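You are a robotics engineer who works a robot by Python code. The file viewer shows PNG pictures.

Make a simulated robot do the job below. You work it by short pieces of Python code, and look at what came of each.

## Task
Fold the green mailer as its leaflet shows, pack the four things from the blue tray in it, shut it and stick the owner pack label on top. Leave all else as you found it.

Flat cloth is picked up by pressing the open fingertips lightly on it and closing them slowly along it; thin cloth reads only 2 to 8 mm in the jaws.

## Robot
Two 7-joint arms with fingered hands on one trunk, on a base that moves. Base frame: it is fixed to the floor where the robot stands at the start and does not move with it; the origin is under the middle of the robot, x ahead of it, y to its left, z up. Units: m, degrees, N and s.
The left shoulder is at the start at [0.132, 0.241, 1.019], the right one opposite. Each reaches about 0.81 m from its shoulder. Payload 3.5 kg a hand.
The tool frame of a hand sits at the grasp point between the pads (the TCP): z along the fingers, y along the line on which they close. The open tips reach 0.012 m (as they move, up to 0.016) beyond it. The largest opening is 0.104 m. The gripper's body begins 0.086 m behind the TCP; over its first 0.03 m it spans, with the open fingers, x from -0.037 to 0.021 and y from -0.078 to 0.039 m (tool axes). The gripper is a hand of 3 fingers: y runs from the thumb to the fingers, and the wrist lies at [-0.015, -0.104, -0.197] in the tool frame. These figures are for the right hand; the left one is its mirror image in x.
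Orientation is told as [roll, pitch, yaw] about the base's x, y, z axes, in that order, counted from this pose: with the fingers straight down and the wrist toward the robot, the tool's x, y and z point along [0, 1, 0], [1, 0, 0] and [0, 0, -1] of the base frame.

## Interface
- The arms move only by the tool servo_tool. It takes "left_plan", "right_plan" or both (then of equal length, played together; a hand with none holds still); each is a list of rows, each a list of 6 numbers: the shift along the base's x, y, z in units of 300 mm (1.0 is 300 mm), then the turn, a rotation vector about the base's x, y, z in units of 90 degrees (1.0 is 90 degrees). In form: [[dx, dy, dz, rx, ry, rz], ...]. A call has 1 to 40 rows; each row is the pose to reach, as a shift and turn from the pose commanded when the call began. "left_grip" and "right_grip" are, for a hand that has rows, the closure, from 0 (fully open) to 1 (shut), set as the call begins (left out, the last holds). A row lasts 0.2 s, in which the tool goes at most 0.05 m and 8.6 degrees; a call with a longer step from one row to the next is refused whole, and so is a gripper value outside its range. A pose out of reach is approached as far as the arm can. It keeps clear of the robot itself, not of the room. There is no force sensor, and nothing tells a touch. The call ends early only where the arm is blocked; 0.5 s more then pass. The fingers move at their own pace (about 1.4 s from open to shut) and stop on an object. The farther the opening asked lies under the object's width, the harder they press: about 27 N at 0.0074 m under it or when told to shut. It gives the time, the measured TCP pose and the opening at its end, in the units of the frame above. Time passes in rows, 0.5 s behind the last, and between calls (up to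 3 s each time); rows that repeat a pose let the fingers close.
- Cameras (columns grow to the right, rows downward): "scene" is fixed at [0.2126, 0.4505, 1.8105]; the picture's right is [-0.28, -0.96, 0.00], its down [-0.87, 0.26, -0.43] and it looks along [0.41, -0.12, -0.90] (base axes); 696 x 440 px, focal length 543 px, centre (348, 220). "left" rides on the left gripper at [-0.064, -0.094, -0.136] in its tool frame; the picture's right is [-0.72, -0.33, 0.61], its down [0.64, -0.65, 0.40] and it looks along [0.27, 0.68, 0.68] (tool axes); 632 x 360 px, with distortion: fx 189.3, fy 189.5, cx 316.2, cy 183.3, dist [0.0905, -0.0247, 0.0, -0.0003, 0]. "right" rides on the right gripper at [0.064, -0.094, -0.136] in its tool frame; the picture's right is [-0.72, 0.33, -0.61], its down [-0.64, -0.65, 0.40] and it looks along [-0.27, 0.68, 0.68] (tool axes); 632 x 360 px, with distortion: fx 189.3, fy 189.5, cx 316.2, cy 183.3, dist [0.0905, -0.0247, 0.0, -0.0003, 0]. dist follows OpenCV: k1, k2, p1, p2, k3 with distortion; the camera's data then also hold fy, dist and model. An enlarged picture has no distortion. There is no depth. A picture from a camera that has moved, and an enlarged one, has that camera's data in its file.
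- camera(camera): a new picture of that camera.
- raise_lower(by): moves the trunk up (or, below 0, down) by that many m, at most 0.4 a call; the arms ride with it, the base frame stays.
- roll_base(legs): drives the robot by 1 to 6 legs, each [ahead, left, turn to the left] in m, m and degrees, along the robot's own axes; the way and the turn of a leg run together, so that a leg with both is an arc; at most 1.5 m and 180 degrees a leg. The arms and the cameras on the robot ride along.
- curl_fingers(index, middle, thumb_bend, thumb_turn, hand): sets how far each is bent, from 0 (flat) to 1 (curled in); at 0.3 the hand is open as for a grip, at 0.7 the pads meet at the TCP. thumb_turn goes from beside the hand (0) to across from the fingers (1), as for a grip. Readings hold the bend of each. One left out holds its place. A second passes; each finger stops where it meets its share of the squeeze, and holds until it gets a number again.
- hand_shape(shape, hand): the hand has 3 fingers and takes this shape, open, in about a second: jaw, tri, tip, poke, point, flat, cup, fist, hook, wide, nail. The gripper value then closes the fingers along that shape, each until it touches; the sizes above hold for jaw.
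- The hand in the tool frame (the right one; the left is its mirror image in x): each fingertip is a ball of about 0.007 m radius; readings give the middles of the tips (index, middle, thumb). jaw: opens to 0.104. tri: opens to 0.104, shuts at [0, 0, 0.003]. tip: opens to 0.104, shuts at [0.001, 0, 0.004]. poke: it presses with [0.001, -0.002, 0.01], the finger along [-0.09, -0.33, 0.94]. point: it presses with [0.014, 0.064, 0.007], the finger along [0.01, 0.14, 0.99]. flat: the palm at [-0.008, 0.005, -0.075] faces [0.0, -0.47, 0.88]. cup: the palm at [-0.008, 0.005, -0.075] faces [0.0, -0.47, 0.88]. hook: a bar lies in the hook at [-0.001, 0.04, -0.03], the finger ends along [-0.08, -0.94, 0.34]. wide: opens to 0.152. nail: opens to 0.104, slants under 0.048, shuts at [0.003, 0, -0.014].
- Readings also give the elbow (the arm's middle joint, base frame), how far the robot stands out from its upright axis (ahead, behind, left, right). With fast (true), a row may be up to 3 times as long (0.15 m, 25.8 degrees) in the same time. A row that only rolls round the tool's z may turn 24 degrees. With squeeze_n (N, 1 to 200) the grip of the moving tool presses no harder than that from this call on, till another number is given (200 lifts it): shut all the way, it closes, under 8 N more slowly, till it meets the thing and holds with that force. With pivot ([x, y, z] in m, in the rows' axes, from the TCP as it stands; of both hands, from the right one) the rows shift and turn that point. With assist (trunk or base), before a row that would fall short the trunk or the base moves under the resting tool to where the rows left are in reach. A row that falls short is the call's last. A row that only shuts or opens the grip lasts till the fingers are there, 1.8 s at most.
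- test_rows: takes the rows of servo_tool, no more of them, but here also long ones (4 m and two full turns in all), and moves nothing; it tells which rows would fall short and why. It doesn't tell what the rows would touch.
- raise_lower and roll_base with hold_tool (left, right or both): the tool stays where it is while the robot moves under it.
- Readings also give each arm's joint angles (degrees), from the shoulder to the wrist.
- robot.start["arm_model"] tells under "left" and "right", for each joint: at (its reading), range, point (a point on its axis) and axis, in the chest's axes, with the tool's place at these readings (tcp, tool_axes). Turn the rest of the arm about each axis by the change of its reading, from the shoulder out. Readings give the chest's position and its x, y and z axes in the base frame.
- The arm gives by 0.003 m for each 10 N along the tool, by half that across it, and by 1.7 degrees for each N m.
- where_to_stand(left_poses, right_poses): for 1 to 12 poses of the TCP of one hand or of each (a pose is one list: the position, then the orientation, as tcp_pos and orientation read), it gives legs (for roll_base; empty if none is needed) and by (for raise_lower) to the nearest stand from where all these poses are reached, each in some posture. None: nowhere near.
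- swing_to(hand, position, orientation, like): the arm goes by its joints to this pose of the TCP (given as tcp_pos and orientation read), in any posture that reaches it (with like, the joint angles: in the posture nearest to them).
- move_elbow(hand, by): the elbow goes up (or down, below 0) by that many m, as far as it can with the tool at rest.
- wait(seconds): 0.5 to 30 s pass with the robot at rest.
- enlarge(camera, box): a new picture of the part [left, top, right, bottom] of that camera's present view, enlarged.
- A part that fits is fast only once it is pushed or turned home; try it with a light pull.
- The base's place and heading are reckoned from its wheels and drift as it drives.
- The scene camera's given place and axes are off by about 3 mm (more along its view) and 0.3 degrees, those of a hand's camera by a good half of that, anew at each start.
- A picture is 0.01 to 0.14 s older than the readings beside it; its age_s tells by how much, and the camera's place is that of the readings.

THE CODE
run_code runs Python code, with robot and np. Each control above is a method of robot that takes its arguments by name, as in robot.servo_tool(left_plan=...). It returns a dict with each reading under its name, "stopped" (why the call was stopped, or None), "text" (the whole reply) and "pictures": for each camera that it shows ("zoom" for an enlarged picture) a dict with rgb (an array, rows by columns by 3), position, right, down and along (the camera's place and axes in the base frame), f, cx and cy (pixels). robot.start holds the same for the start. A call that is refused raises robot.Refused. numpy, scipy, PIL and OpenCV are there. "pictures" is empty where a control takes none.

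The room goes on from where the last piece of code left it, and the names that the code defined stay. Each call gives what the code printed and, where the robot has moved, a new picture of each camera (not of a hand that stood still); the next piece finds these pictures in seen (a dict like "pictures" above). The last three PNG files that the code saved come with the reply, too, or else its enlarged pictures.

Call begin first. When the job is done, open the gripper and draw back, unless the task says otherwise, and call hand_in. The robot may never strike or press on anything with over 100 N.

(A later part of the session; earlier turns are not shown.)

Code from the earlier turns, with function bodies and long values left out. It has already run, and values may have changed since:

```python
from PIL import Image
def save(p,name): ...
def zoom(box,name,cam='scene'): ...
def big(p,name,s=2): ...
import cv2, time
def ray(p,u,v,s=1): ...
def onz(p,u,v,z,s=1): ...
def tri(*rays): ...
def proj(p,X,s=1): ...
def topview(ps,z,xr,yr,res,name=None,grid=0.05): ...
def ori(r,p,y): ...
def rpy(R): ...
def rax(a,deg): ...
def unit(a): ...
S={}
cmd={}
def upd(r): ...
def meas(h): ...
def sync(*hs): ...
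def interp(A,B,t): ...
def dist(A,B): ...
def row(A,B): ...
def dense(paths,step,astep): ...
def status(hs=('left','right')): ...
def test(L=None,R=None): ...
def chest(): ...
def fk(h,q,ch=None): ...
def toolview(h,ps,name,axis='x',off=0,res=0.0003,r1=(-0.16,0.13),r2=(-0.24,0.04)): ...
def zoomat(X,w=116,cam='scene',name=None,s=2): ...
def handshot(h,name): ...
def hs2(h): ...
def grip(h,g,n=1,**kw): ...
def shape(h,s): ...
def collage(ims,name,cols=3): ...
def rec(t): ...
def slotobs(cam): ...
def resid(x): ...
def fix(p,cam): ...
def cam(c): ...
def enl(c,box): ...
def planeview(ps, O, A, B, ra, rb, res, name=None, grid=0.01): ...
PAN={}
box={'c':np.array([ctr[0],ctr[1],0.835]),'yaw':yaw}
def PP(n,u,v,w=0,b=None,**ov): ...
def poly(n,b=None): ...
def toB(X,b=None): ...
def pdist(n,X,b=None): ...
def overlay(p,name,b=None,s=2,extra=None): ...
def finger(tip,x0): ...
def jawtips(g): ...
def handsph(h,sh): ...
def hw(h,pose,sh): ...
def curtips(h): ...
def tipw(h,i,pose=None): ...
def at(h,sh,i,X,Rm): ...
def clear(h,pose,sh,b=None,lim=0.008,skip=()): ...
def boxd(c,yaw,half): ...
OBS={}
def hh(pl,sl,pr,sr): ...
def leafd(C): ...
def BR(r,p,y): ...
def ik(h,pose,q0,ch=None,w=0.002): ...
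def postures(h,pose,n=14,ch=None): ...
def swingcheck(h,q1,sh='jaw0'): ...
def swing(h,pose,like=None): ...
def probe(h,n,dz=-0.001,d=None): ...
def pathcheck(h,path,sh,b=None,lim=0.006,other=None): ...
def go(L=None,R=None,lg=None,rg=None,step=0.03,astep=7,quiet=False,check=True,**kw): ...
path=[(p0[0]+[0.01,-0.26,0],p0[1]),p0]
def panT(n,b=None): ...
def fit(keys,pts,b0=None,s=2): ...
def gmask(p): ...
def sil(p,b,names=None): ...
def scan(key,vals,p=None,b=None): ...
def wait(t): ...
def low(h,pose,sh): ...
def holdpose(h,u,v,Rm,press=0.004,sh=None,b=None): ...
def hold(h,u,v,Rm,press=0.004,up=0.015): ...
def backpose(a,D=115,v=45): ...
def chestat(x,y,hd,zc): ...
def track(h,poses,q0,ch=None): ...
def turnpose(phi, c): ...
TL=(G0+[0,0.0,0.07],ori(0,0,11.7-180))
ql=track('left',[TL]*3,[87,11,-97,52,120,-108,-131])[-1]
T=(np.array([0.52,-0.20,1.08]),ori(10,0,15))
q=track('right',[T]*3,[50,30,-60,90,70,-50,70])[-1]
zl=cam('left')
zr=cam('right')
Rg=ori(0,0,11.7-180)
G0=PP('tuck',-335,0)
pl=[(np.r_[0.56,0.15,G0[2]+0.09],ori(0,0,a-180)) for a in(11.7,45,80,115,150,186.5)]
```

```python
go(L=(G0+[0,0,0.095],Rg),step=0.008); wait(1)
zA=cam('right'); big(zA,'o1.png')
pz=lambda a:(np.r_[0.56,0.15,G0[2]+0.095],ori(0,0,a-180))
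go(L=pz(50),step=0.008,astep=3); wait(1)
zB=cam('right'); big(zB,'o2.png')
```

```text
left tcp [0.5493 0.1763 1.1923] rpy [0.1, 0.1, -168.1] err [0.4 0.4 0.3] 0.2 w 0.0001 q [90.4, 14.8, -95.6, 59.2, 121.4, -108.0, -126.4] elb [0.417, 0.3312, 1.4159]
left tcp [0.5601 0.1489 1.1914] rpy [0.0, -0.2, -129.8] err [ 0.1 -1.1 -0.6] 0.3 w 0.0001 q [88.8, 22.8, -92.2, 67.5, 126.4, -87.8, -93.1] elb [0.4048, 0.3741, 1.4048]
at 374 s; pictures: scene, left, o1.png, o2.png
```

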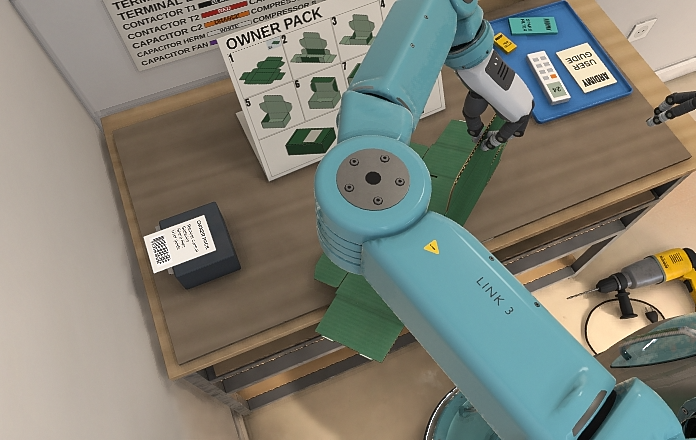

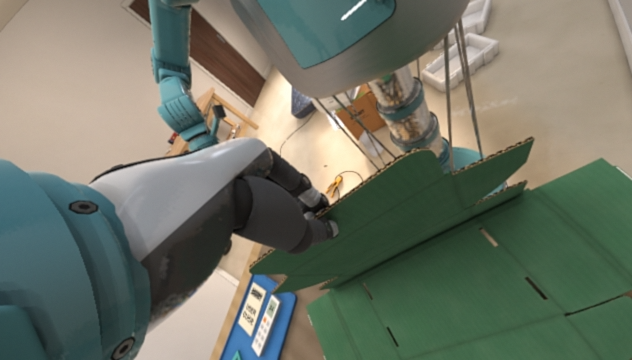

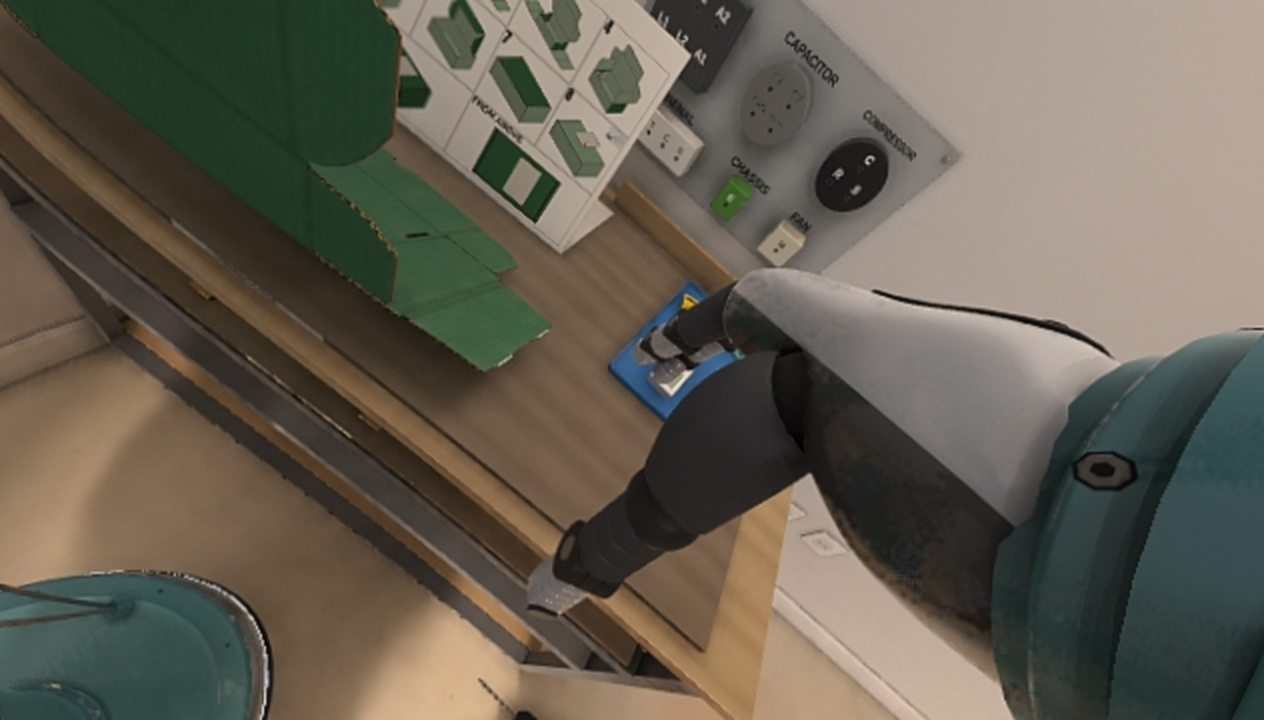

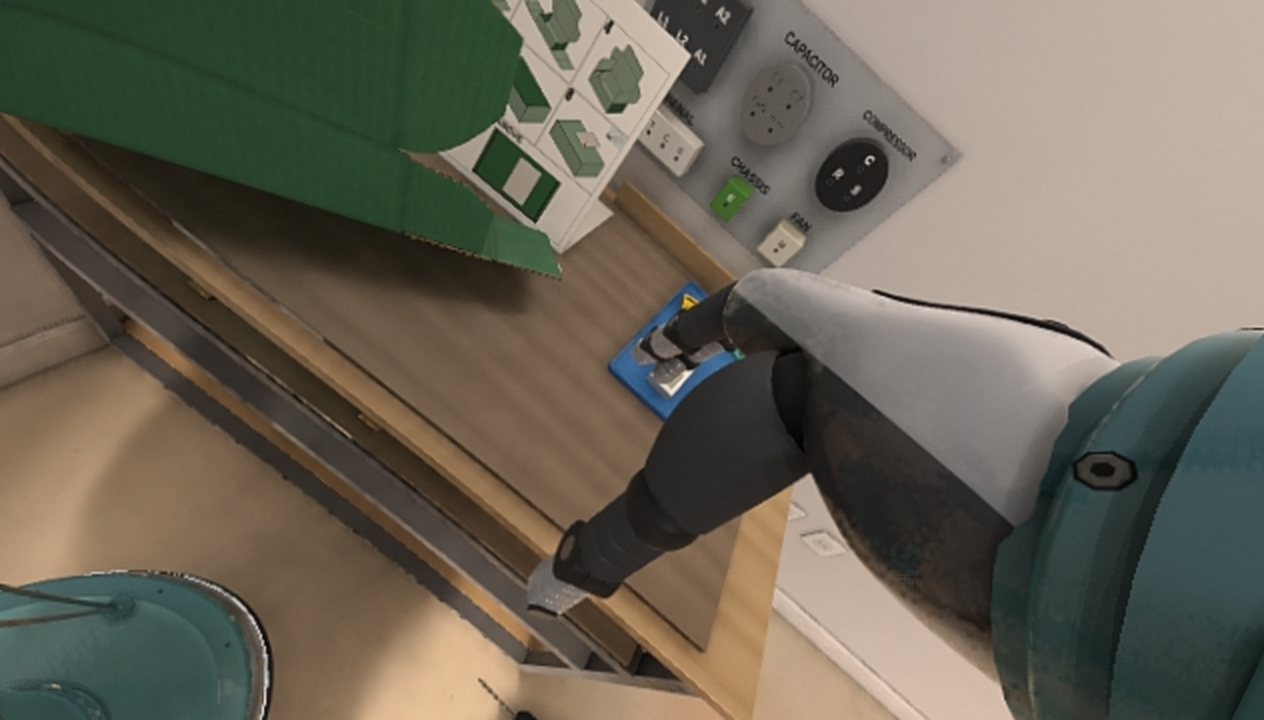

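```python
sc=cam('scene'); l=cam('left')
def two(p,u,v): return (p,u*2+0.5,v*2+0.5)
b=fit(['x','y','z','yaw','pit','rol','B'],[('Ip',66,270,*two(sc,317,330)),('Ip',-66,270,*two(sc,382,361)),('Im',-66,-270,zB,561,277),('Im',66,-270,zB,548,235),('Wp',-256,170.5,*two(l,533,139)),('eBp',-127,183,*two(l,527,181)),('Ip',-66,270,*two(l,601,159)),('Wm',-256,-170.5,zB,523,42)],dict(box,yaw=50,pit=15,c=np.array([0.57,0.15,0.9])))
def edgepts(b): 
    return np.vstack([np.linspace(P[i],P[(i+1)%len(P)],5) for P in [poly(n,b) for n in PAN] for i in range(len(P))])
E=edgepts(b); print('low',E[:,2].min())
for a in range(0,140,10):
    Q=(E-[0.56,0.15,0])@rax([0,0,1],a).T+[0.56,0.15,0]
    print(50+a,round(leafd(Q).min(),3),round(np.linalg.norm(Q[:,:2]-[0.127,0.011],axis=1).min(),3),round(OBS['disp'](Q).min(),3))
```

```text
{'x': 589.6, 'y': 194.1, 'z': 906.2, 'yaw': 45.0, 'pit': 19.3, 'rol': 2.2, 'B': 73.4} res [1.9 4.7 1.9 1.8 1.  2.  4.3 0.8]
low 0.8540451523939445
50 0.042 0.39 0.141
60 0.028 0.355 0.162
70 0.016 0.307 0.183
80 0.012 0.26 0.198
90 0.015 0.219 0.201
100 0.025 0.188 0.19
110 0.043 0.175 0.173
120 0.058 0.171 0.156
130 0.07 0.155 0.147
140 0.089 0.154 0.126
150 0.113 0.177 0.108
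160 0.142 0.197 0.114
170 0.176 0.211 0.127
180 0.213 0.233 0.129
at 374 s; pictures: none, as the robot has not moved
```

```python
zt=G0[2]+0.12
way=[(50,0.555,0.15),(65,0.545,0.15),(80,0.54,0.15),(95,0.55,0.15),(110,0.57,0.15),(130,0.595,0.15),(150,0.615,0.14),(170,0.635,0.12),(191.5,0.65,0.10)]
for a,x,y in way:
    Q=(E-[0.56,0.15,0])@rax([0,0,1],a-50).T+[x,y,0.025]
    print(a,round(leafd(Q).min(),3),round(np.linalg.norm(Q[:,:2]-[0.127,0.011],axis=1).min(),3),round(OBS['disp'](Q).min(),3))
go(L=[(np.array([x,y,zt]),ori(0,0,a-180)) for a,x,y in way],step=0.008,astep=2.5); wait(1)
```

```text
50 0.058 0.386 0.143
65 0.047 0.323 0.179
80 0.041 0.249 0.203
95 0.04 0.195 0.197
110 0.046 0.184 0.174
130 0.052 0.187 0.147
150 0.079 0.233 0.123
170 0.128 0.285 0.137
191.5 0.199 0.341 0.179
left tcp [0.6506 0.1006 1.217 ] rpy [0.0, -0.1, 11.4] err [ 0.6  0.6 -0. ] 0.1 w 0.0001 q [109.8, 12.9, -114.6, 91.4, 68.9, -66.4, 91.9] elb [0.408, 0.3246, 1.4973]
at 387 s; pictures: scene, left
```

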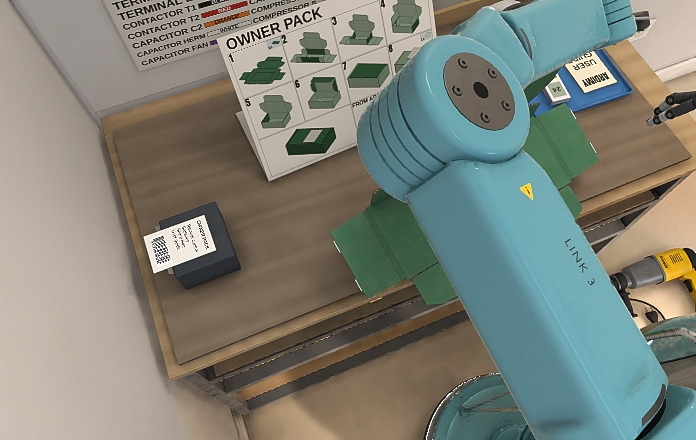

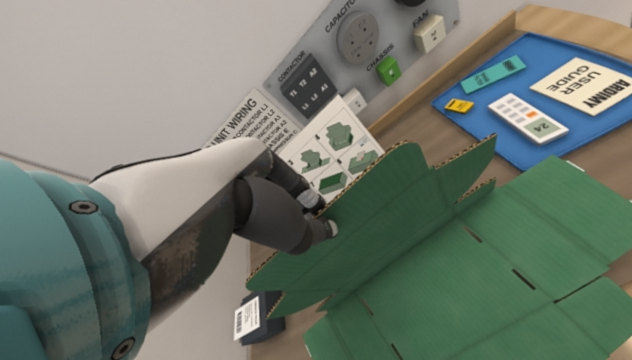

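```python
Rg=ori(0,0,9)
go(L=[(np.array([0.69,0.09,zt]),Rg),(np.array([0.695,0.09,G0[2]+0.05]),Rg),(np.array([0.708,0.09,G0[2]+0.003]),Rg)],step=0.006); wait(1)
box.update(c=np.array([0.626,0.08,0.8343]),yaw=187)
overlay(cam('right'),'o1.png')
```

```text
left tcp [0.7081 0.0896 1.1011] rpy [0.1, 0.0, 9.1] err [ 0.1 -0.4  1.1] 0.1 w 0.0001 q [91.4, 3.9, -116.4, 66.2, 60.8, -55.0, 83.5] elb [0.4269, 0.2801, 1.4068]
at 394 s; pictures: scene, left, o1.png
```

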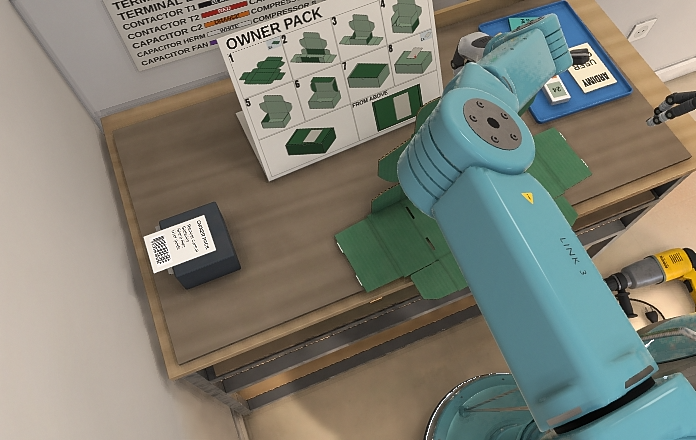

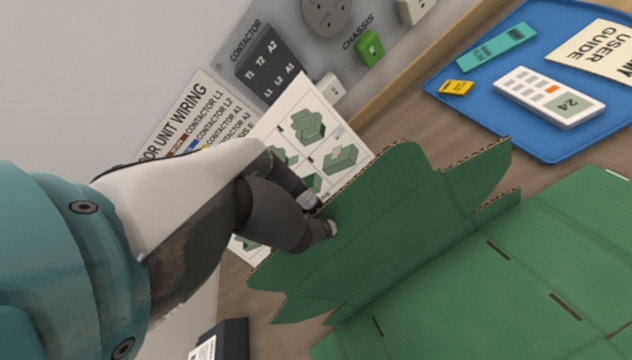

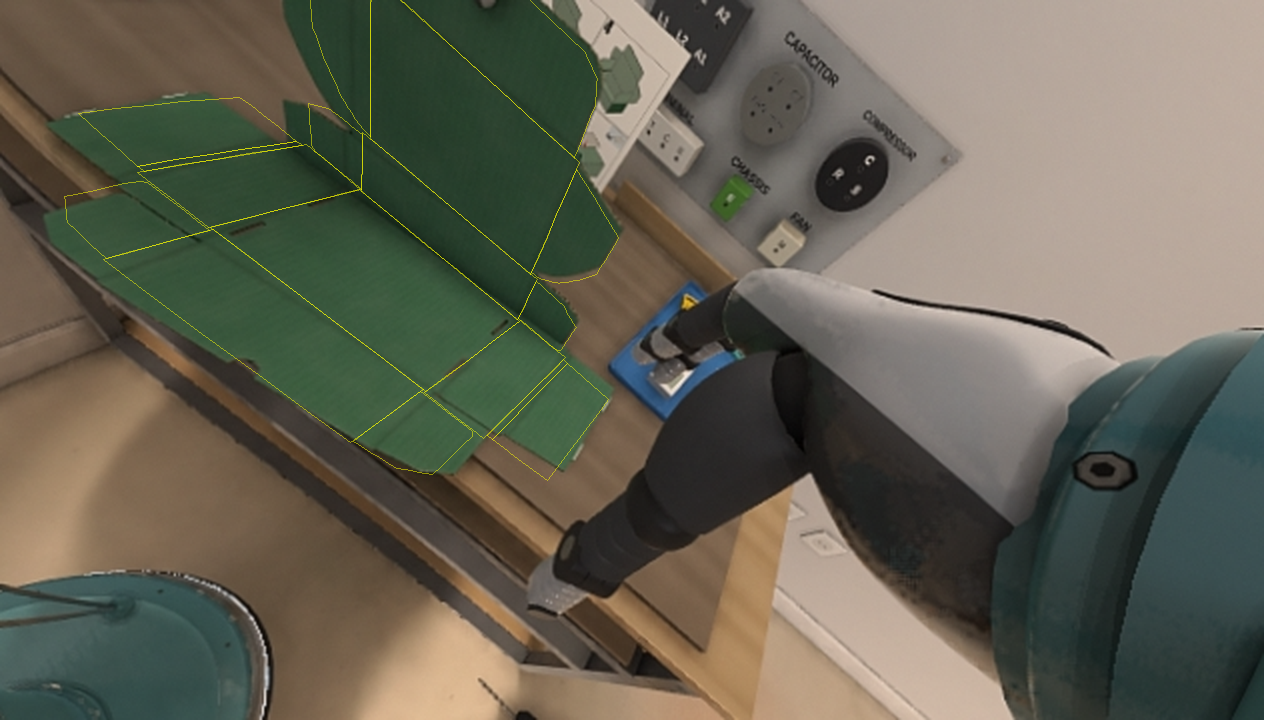

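```python
Rg=ori(0,0,3)
go(L=[(np.array([0.708,0.09,G0[2]+0.008]),ori(0,0,9)),(np.array([0.708,0.088,G0[2]+0.008]),Rg),(np.array([0.708,0.088,G0[2]]),Rg)],step=0.004,astep=1.5,quiet=True)
grip('left',0.45); wait(0.5)
go(L=[(np.array([0.708,0.088,G0[2]+0.06]),Rg),(np.array([0.58,0.30,G0[2]+0.07]),ori(0,0,-15))],step=0.02,quiet=True)
upd(robot.raise_lower(by=-0.0)) if False else None
T=(np.array([0.50,0.42,1.12]),ori(-10,0,-25))
q=track('left',[T]*3,[30,70,-50,120,40,-50,60])[-1]; print(q); swingcheck('left',q[0]); swing('left',T,q[0])
BX=[300,60,640,330]; z=enl('scene',BX); overlay(z,'o1.png')
```

```text
(array([ 25.,  77., -34., 102.,  96., -49., -16.]), 0.0, 42)
wall gap 0.086 zmin 1.106 {}
left tcp [0.5003 0.4204 1.1198] rpy [-10.1, -0.2, -24.9] err [ 0.3  0.4 -0.2] 0.2 w 0.0569 q [23.9, 77.1, -32.6, 102.8, 95.9, -49.6, -16.1] elb [0.1513, 0.5441, 1.3484]
at 405 s; pictures: scene, left, o1.png
```

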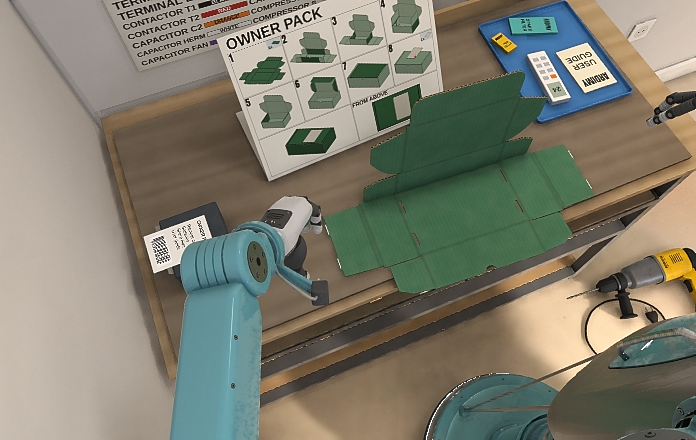

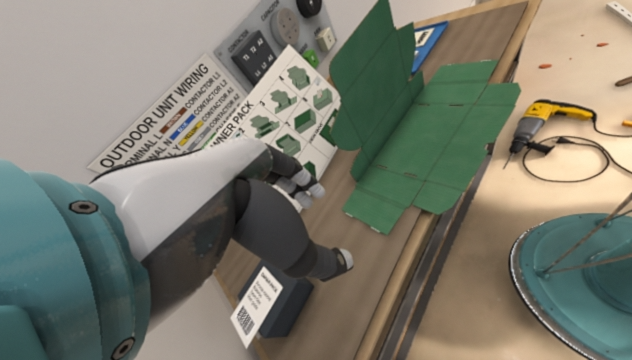

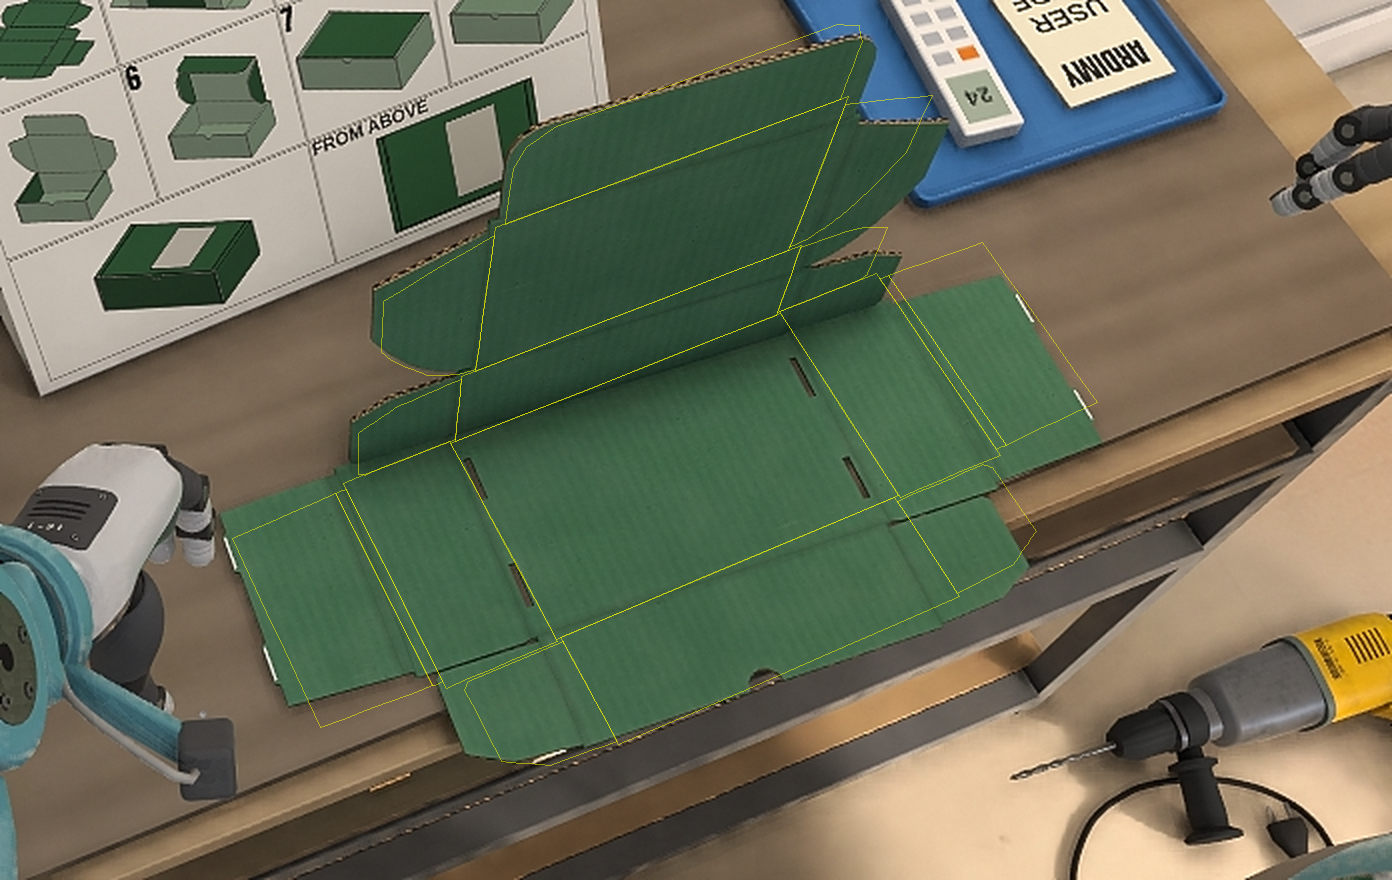

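```python
box.update(fit(['x','y','yaw','B','lid'],[('Im',66,-270,z,289,705),('Im',-66,-270,z,221,512),('Ip',-66,270,z,1003,275),('Ip',66,270,z,1102,441),('F',145,116,z,942,624),('Wm',-256,-170.5,z,373,291),('Wp',-256,170.5,z,949,121),('eBm',-127,-183,z,351,421),('eBp',-127,183,z,902,255)]))
def zoomat(X,w=116,c='scene',name=None,s=2):
    p=cam(c); hh_,ww=p['rgb'].shape[:2]
    u,v=proj(p,X)[0]; h=w*hh_/ww
    l=np.clip(u-w/2,0,ww-w); t=np.clip(v-h/2,0,hh_-h)
    z=enl(c,[l,t,l+w,t+h])
    if name: big(z,name,s)
    return z
def slots(c):
    out={}; p=cam(c); hh_,ww=p['rgb'].shape[:2]; Rb=panT('base')[0]
    for u in(38,-38):
      for v in(112.2,-112.2):
        X=PP('base',u,v,0.5); a,b_=proj(p,X)[0]
        if not(20<a<ww-20 and 15<b_<hh_-15): continue
        zz=zoomat(X,116,c); im=np.asarray(planeview(zz,X,Rb[:,0],Rb[:,1],(-0.028,0.028),(-0.016,0.016),0.0002,grid=0)).astype(float)
        g=(im[...,1]-im[...,0])/(im.sum(2)+1); m=(g<0.5*np.median(g))&(im.sum(2)>0)
        nn,lab,st,ce=cv2.connectedComponentsWithStats(m.astype(np.uint8))
        for k in range(1,nn):
            x,y,w,h,a=st[k]
            if 125<h<175 and w<65 and a>1000 and x>0 and y>0 and x+w<m.shape[1] and y+h<m.shape[0]: out[(u,v)]=np.array([28-ce[k][1]*0.2,16-ce[k][0]*0.2]).round(1)
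    return out
for c in('scene','left','right'): print(c,slots(c))
Image.new('RGB',(8,8)).save('n.png')
```

```text
{'x': 622.3, 'y': 86.9, 'yaw': 182.2, 'B': 88.7, 'lid': -1.6} res [0.5 1.3 1.7 0.4 1.  2.2 0.4 0.1 0.5]
scene {(38, 112.2): array([ 1.5, -0.4]), (38, -112.2): array([ 1.5, -0.3]), (-38, 112.2): array([ 1.4, -0.4]), (-38, -112.2): array([ 1.5, -0.3])}
left {(38, 112.2): array([ 3.9, -0.1]), (38, -112.2): array([ 2.9, -0.4]), (-38, 112.2): array([ 3.6, -0.1]), (-38, -112.2): array([ 3.3, -0.3])}
right {(38, 112.2): array([ 1.7, -2.5]), (38, -112.2): array([ 1.4, -3.6]), (-38, 112.2): array([ 2. , -2.5]), (-38, -112.2): array([ 1.3, -3.4])}
at 405 s; pictures: n.png
```

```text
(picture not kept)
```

```python
box['c']=PP('base',0.7,-1,0)
def WR(r,p,y): return ori(r,p,y+box['yaw']-180)
OBS['tray']=boxd([0.915,-0.25,0.84],3,np.array([0.152,0.122,0.025]))
go(L=(np.array([0.52,0.36,1.22]),ori(-10,0,-30)),R=(np.array([0.54,-0.30,1.20]),ori(20,0,15)),quiet=True)
upd(robot.raise_lower(by=-0.22)); upd(robot.roll_base(legs=[[-0.03,0,0]])); sync(); status(); print(S['robot x, y, heading'],S['chest position'])
grip('left',1,squeeze_n=200); shape('right','point')
def frontpose(a,D=62,v=-5):
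    roll=np.interp(a,[0,15,60,130],[112,110,80,65]); yw=np.interp(a,[60,130],[0,-25])
    return at('right','point',0,PP('F',72+D,v,-8.3,F=a),WR(roll,0,yw))
H1=holdpose('left',45,-20,WR(0,-5,-75)); H2=holdpose('left',5,-20,WR(0,-5,-75))
for a in(0,20,40,60,80,100,115,120):
    b=dict(box,F=a); H=H1 if a<=60 else H2
    print(a,clear('right',frontpose(a),'point',b,skip=('idxT',)),clear('left',H,'jaw1',b,skip=('idxT','midT','thT','idx','mid','th')),hh(H,'jaw1',frontpose(a),'point'))
print(test(L=[H1,H2]))
p0=frontpose(0); p0=(p0[0]+[-0.012,0,-0.02],p0[1]); T=(np.array([0.41,-0.22,0.90]),p0[1])
o=track('right',[T,(p0[0]+[0,-0.25,0],p0[1]),p0]+[frontpose(a) for a in(0,40,80,120)],[16,67,-68,106,40,64,105]); print(o); swingcheck('right',o[0][0],'point')
```

```text
left tcp [0.4916 0.3567 0.9999] rpy [-9.9, -0.1, -30.0] err [0. 0. 0.] 0.0 w 0.0569 q [33.2, 75.5, -17.2, 118.4, 93.2, -67.1, -0.8] elb [0.1697, 0.5475, 1.1281]
right tcp [ 0.5108 -0.3035  0.9801] rpy [19.9, 0.1, 15.1] err [0. 0. 0.] 0.0 w 0.1037 q [37.1, 109.1, -47.7, 128.1, 105.5, -26.3, 13.9] elb [0.1983, -0.5142, 1.2694]
[0.0971, 0.0073, 6.1] [0.1446, 0.0131, 1.1945]
0 {('F', 'idx'): 4} {} (71, 'idxT', 'idxT')
20 {('F', 'idx'): 3} {} (68, 'idx', 'idx')
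40 {('F', 'idx'): 0} {} (59, 'idx', 'idx')
60 {('F', 'idx'): -3} {} (43, 'idx', 'idx')
80 {('F', 'idx'): -1} {} (62, 'th', 'idxT')
100 {('F', 'idx'): 1} {} (43, 'palm', 'idxT')
115 {('F', 'idx'): 2} {} (29, 'idx', 'idxT')
120 {('F', 'idx'): 3} {} (24, 'idx', 'idxT')
every row is in reach
left fingertips at the last pose, as now bent (base frame): [[0.61, 0.103, 0.838], [0.627, 0.113, 0.839], [0.616, 0.109, 0.84]]
[(array([  4.,  69., -65.,  94.,  38.,  75., 104.]), 0.0, 40), (array([  8.,  45., -65.,  67.,  29.,  78., 108.]), 0.0, 37), (array([ 13.,  16., -68.,  65.,  29.,  56.,  91.]), 0.0, 39), (array([ 14.,  19., -68.,  72.,  31.,  52.,  89.]), 0.0, 42), (array([  5.,  28., -54., 102.,  34.,  16.,  72.]), 0.0, 42), (array([ -5.,  15., -36., 119.,  10., -21.,  75.]), 0.0, 25), (array([ -2.,   4., -40., 117., -24., -37.,  97.]), 0.0, 27)]
wall gap 0.945 zmin 0.756 {}
at 416 s; pictures: scene, right, left
```

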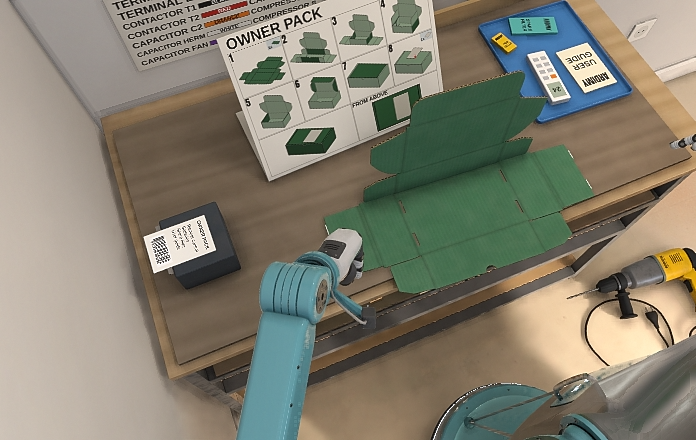

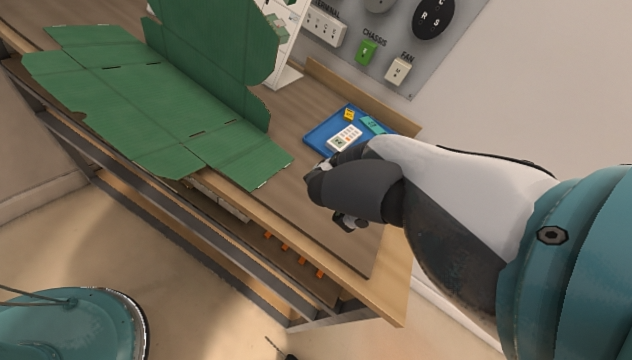

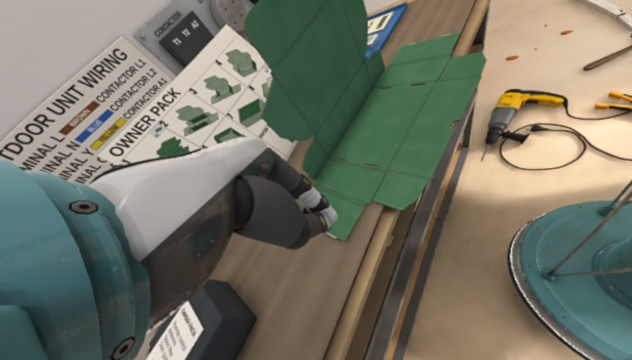

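```python
def frontpose(a,D=61,v=25):
    roll=np.interp(a,[0,15,60,130],[112,110,80,65]); yw=np.interp(a,[30,130],[0,-30])
    return at('right','point',0,PP('F',72+D,v,-8.3,F=a),WR(roll,0,yw))
p0=frontpose(0); p0=(p0[0]+[-0.012,0,-0.02],p0[1])
swing('right',T,o[0][0])
H1=holdpose('left',48,10,WR(0,-5,-75)); go(L=(H1[0]+[0,0.03,0.08],H1[1]),quiet=True)
hold('left',48,10,WR(0,-5,-75),press=0.006)
path=[(p0[0]+[0.0,-0.28,0],p0[1]),p0]; pathcheck('right',path,'point',lim=0.012); go(R=path)
go(R=[frontpose(a) for a in np.arange(-5,61,5)],step=0.012)
box['F']=60; z=enl('scene',BX); overlay(z,'o1.png'); status()
```

```text
Traceback (most recent call last):
  File "code48", line 6, in <module>
    swing('right',T,o[0][0])
    ~~~~~^^^^^^^^^^^^^^^^^^^
  File "code18", line 11, in swing
    r=upd(robot.swing_to(**a)); cmd[h]=pose
          ~~~~~~~~~~~~~~^^^^^
Refused: it found no way there; nothing moved
at 416 s; pictures: scene
```

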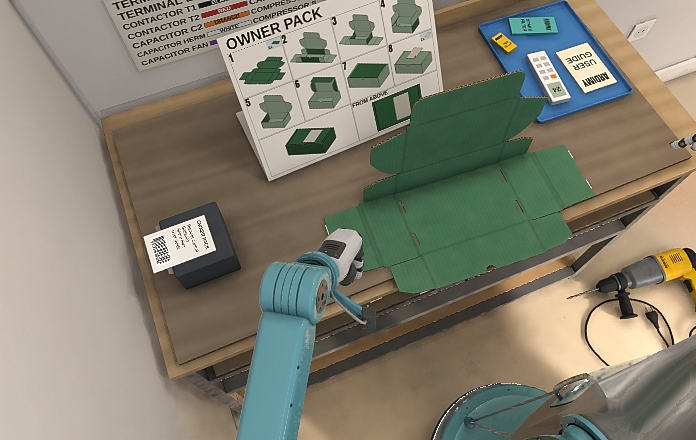

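```python
def jswing(h,q1,n=2):
    q0=np.array(S[h+'_joint angles'])
    for t in np.linspace(0,1,n+1)[1:]:
        q=q0+(np.array(q1)-q0)*t; p,Rm,_=fk(h,q); swing(h,(p,Rm),q)
print(test(R=[T]))
jswing('right',o[0][0],3)
```

```text
right hand would fall short: row 1 (row 1: joint 3, 5 at its end (1 is at the shoulder); short by 0.074 m and 45.0 degrees; another posture of the arm reaches the last pose; with assist the robot looks for a place from which the rows are in reach)
right fingertips at the last pose, as now bent (base frame): [[0.469, -0.22, 0.913], [0.404, -0.267, 0.87], [0.443, -0.25, 0.907]]
right tcp [ 0.5838 -0.2888  0.9368] rpy [43.3, -12.0, -5.4] err [-0.1  0.6  1.1] 0.3 w 0.0003 q [28.3, 95.4, -55.5, 116.9, 83.6, 7.0, 42.9] elb [0.2328, -0.5233, 1.2012]
right tcp [ 0.5482 -0.2529  0.9052] rpy [76.2, -10.4, -12.2] err [-0.1  0.2 -0.9] 0.1 w 0.0003 q [19.0, 82.5, -63.7, 105.4, 61.3, 41.7, 73.2] elb [0.2447, -0.5165, 1.1313]
Traceback (most recent call last):
  File "code49", line 7, in <module>
    jswing('right',o[0][0],3)
    ~~~~~~^^^^^^^^^^^^^^^^^^^
  File "code49", line 5, in jswing
    q=q0+(np.array(q1)-q0)*t; p,Rm,_=fk(h,q); swing(h,(p,Rm),q)
                                              ~~~~~^^^^^^^^^^^^
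  File "code18", line 11, in swing
    r=upd(robot.swing_to(**a)); cmd[h]=pose
          ~~~~~~~~~~~~~~^^^^^
Refused: it found no way there; nothing moved
at 419 s; pictures: scene, right
```

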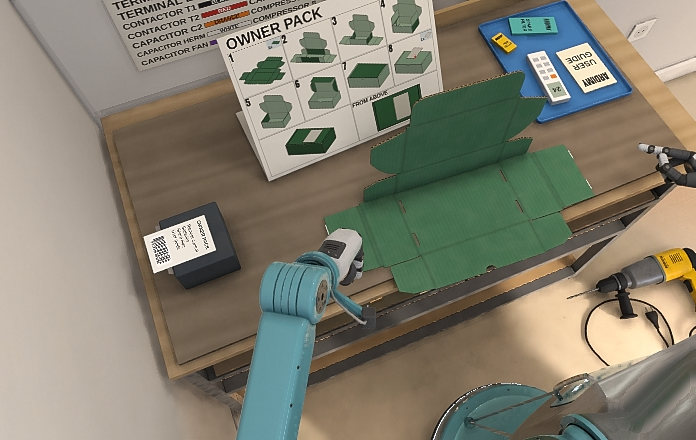

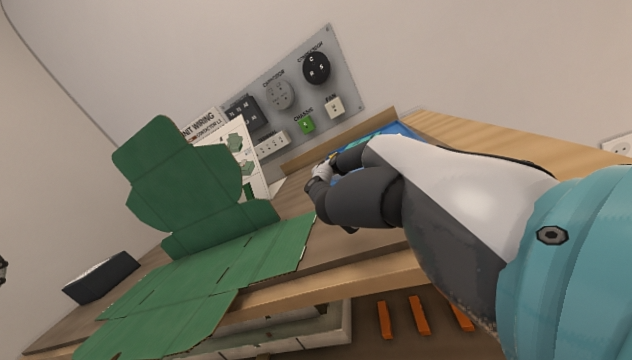

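```python
path=[(np.array([0.46,-0.25,0.905]),cmd['right'][1]),(np.array([0.42,-0.22,0.88]),p0[1]),(p0[0]+[0.0,-0.27,0],p0[1]),p0]; pathcheck('right',path,'point',lim=0.012); print(test(R=path+[frontpose(a) for a in (0,30,60,90,115)]))
H1=holdpose('left',48,10,WR(0,-5,-75)); go(L=(H1[0]+[0,0.03,0.08],H1[1]),quiet=True)
hold('left',48,10,WR(0,-5,-75),press=0.006)
go(R=path)
go(R=[frontpose(a) for a in np.arange(-5,61,5)],step=0.012)
box['F']=60; z=enl('scene',BX); overlay(z,'o1.png'); status()
```

```text
right clear: {} 
every row is in reach
right fingertips at the last pose, as now bent (base frame): [[0.567, 0.064, 0.891], [0.481, 0.031, 0.892], [0.531, 0.051, 0.907]]
left tcp [0.573  0.0755 0.846 ] rpy [0.3, -5.4, -72.6] err [-1.  -0.5  6.6] 0.5 w 0.0 q [50.1, 22.4, -51.5, 91.5, 67.4, -65.6, -32.3] elb [0.3346, 0.3671, 0.9908]
right tcp [0.4142 0.0603 0.7946] rpy [111.9, -0.2, 2.4] err [-1.5 -0.   1.4] 0.3 w 0.0003 q [14.5, 21.1, -72.6, 67.9, 33.8, 58.5, 89.3] elb [0.2374, -0.3057, 0.9044]
right tcp [0.4511 0.0638 0.8717] rpy [79.8, 0.1, -7.0] err [-0.1  0.4  2.2] 0.3 w 0.096 q [-15.9, 11.7, -27.5, 118.2, 43.2, -14.2, 38.9] elb [0.0964, -0.2813, 0.9108]
left tcp [0.573  0.0753 0.8459] rpy [0.3, -5.5, -72.5] err [-1.  -0.7  6.5] 0.7 w 0.0 q [50.0, 22.4, -51.5, 91.5, 67.4, -65.5, -32.3] elb [0.3339, 0.3664, 0.9916]
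right tcp [0.4511 0.0638 0.8717] rpy [79.8, 0.1, -7.0] err [-0.1  0.4  2.2] 0.3 w 0.096 q [-15.9, 11.7, -27.5, 118.2, 43.2, -14.2, 38.9] elb [0.0964, -0.2813, 0.9108]
at 433 s; pictures: scene, right, left, o1.png
```

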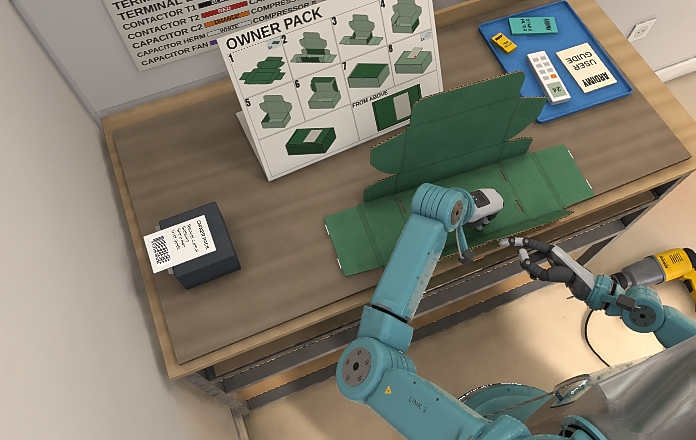

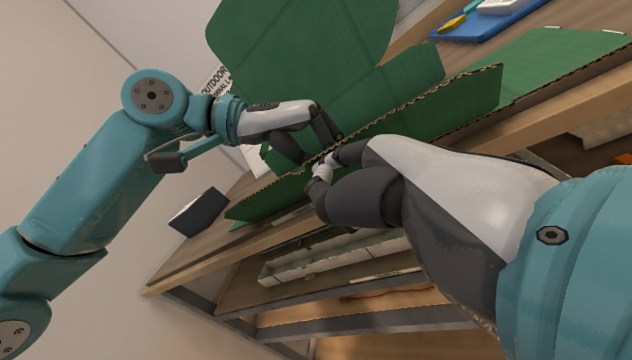

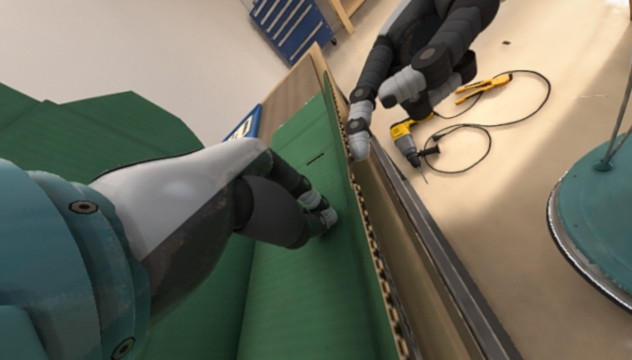

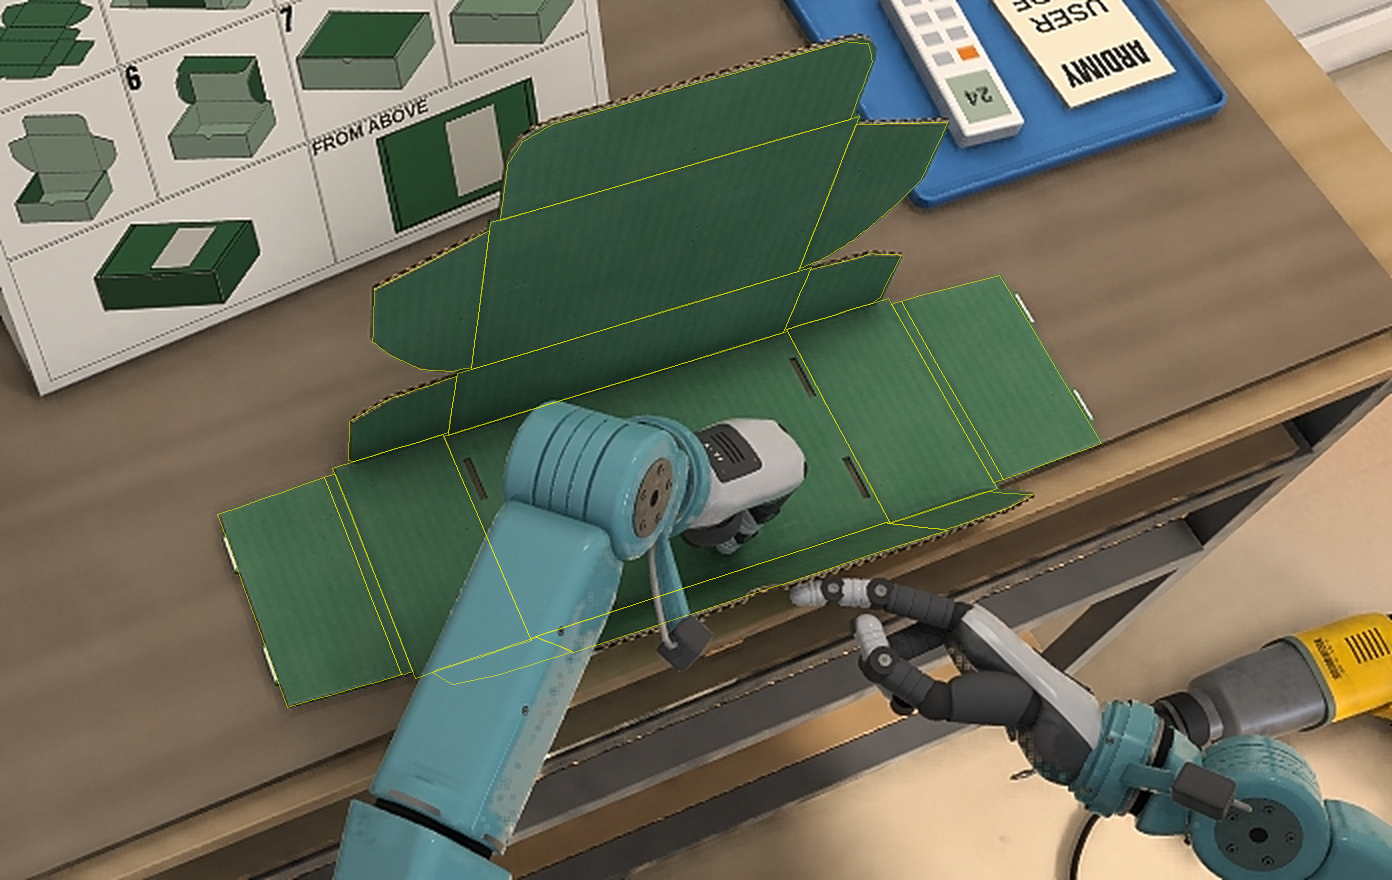

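```python
go(R=[frontpose(a) for a in (50,40,30,22)],step=0.012,quiet=True)
hold('left',2,10,WR(0,-5,-75),press=0.006)
go(R=[frontpose(a) for a in np.arange(29,115,5)],step=0.012)
box['F']=114; overlay(enl('scene',BX),'o1.png'); wait(22)
go(R=[frontpose(a) for a in np.arange(110,59,-5)],step=0.012); wait(1)
box['F']=88; z=enl('scene',BX); overlay(z,'o2.png')
```

```text
left tcp [0.6183 0.0757 0.8453] rpy [0.1, -5.3, -72.6] err [-1.6 -2.1  6.4] 0.4 w 0.0 q [55.2, 16.9, -50.5, 77.0, 71.0, -65.8, -40.6] elb [0.3604, 0.3426, 1.0037]
right tcp [0.5073 0.0813 0.8829] rpy [68.7, -0.2, -22.8] err [-1.6  1.2  2.2] 0.4 w 0.096 q [1.6, 14.4, -47.1, 120.1, -36.4, -41.9, 118.7] elb [0.1829, -0.2797, 0.8946]
right tcp [0.4516 0.0636 0.8685] rpy [79.9, -0.1, -6.6] err [ 0.4  0.2 -1. ] 0.2 w 0.0 q [-4.7, 26.2, -43.3, 117.8, -35.9, -12.0, 129.9] elb [0.1622, -0.3421, 0.9138]
at 469 s; pictures: scene, right, left, o1.png, o2.png
```

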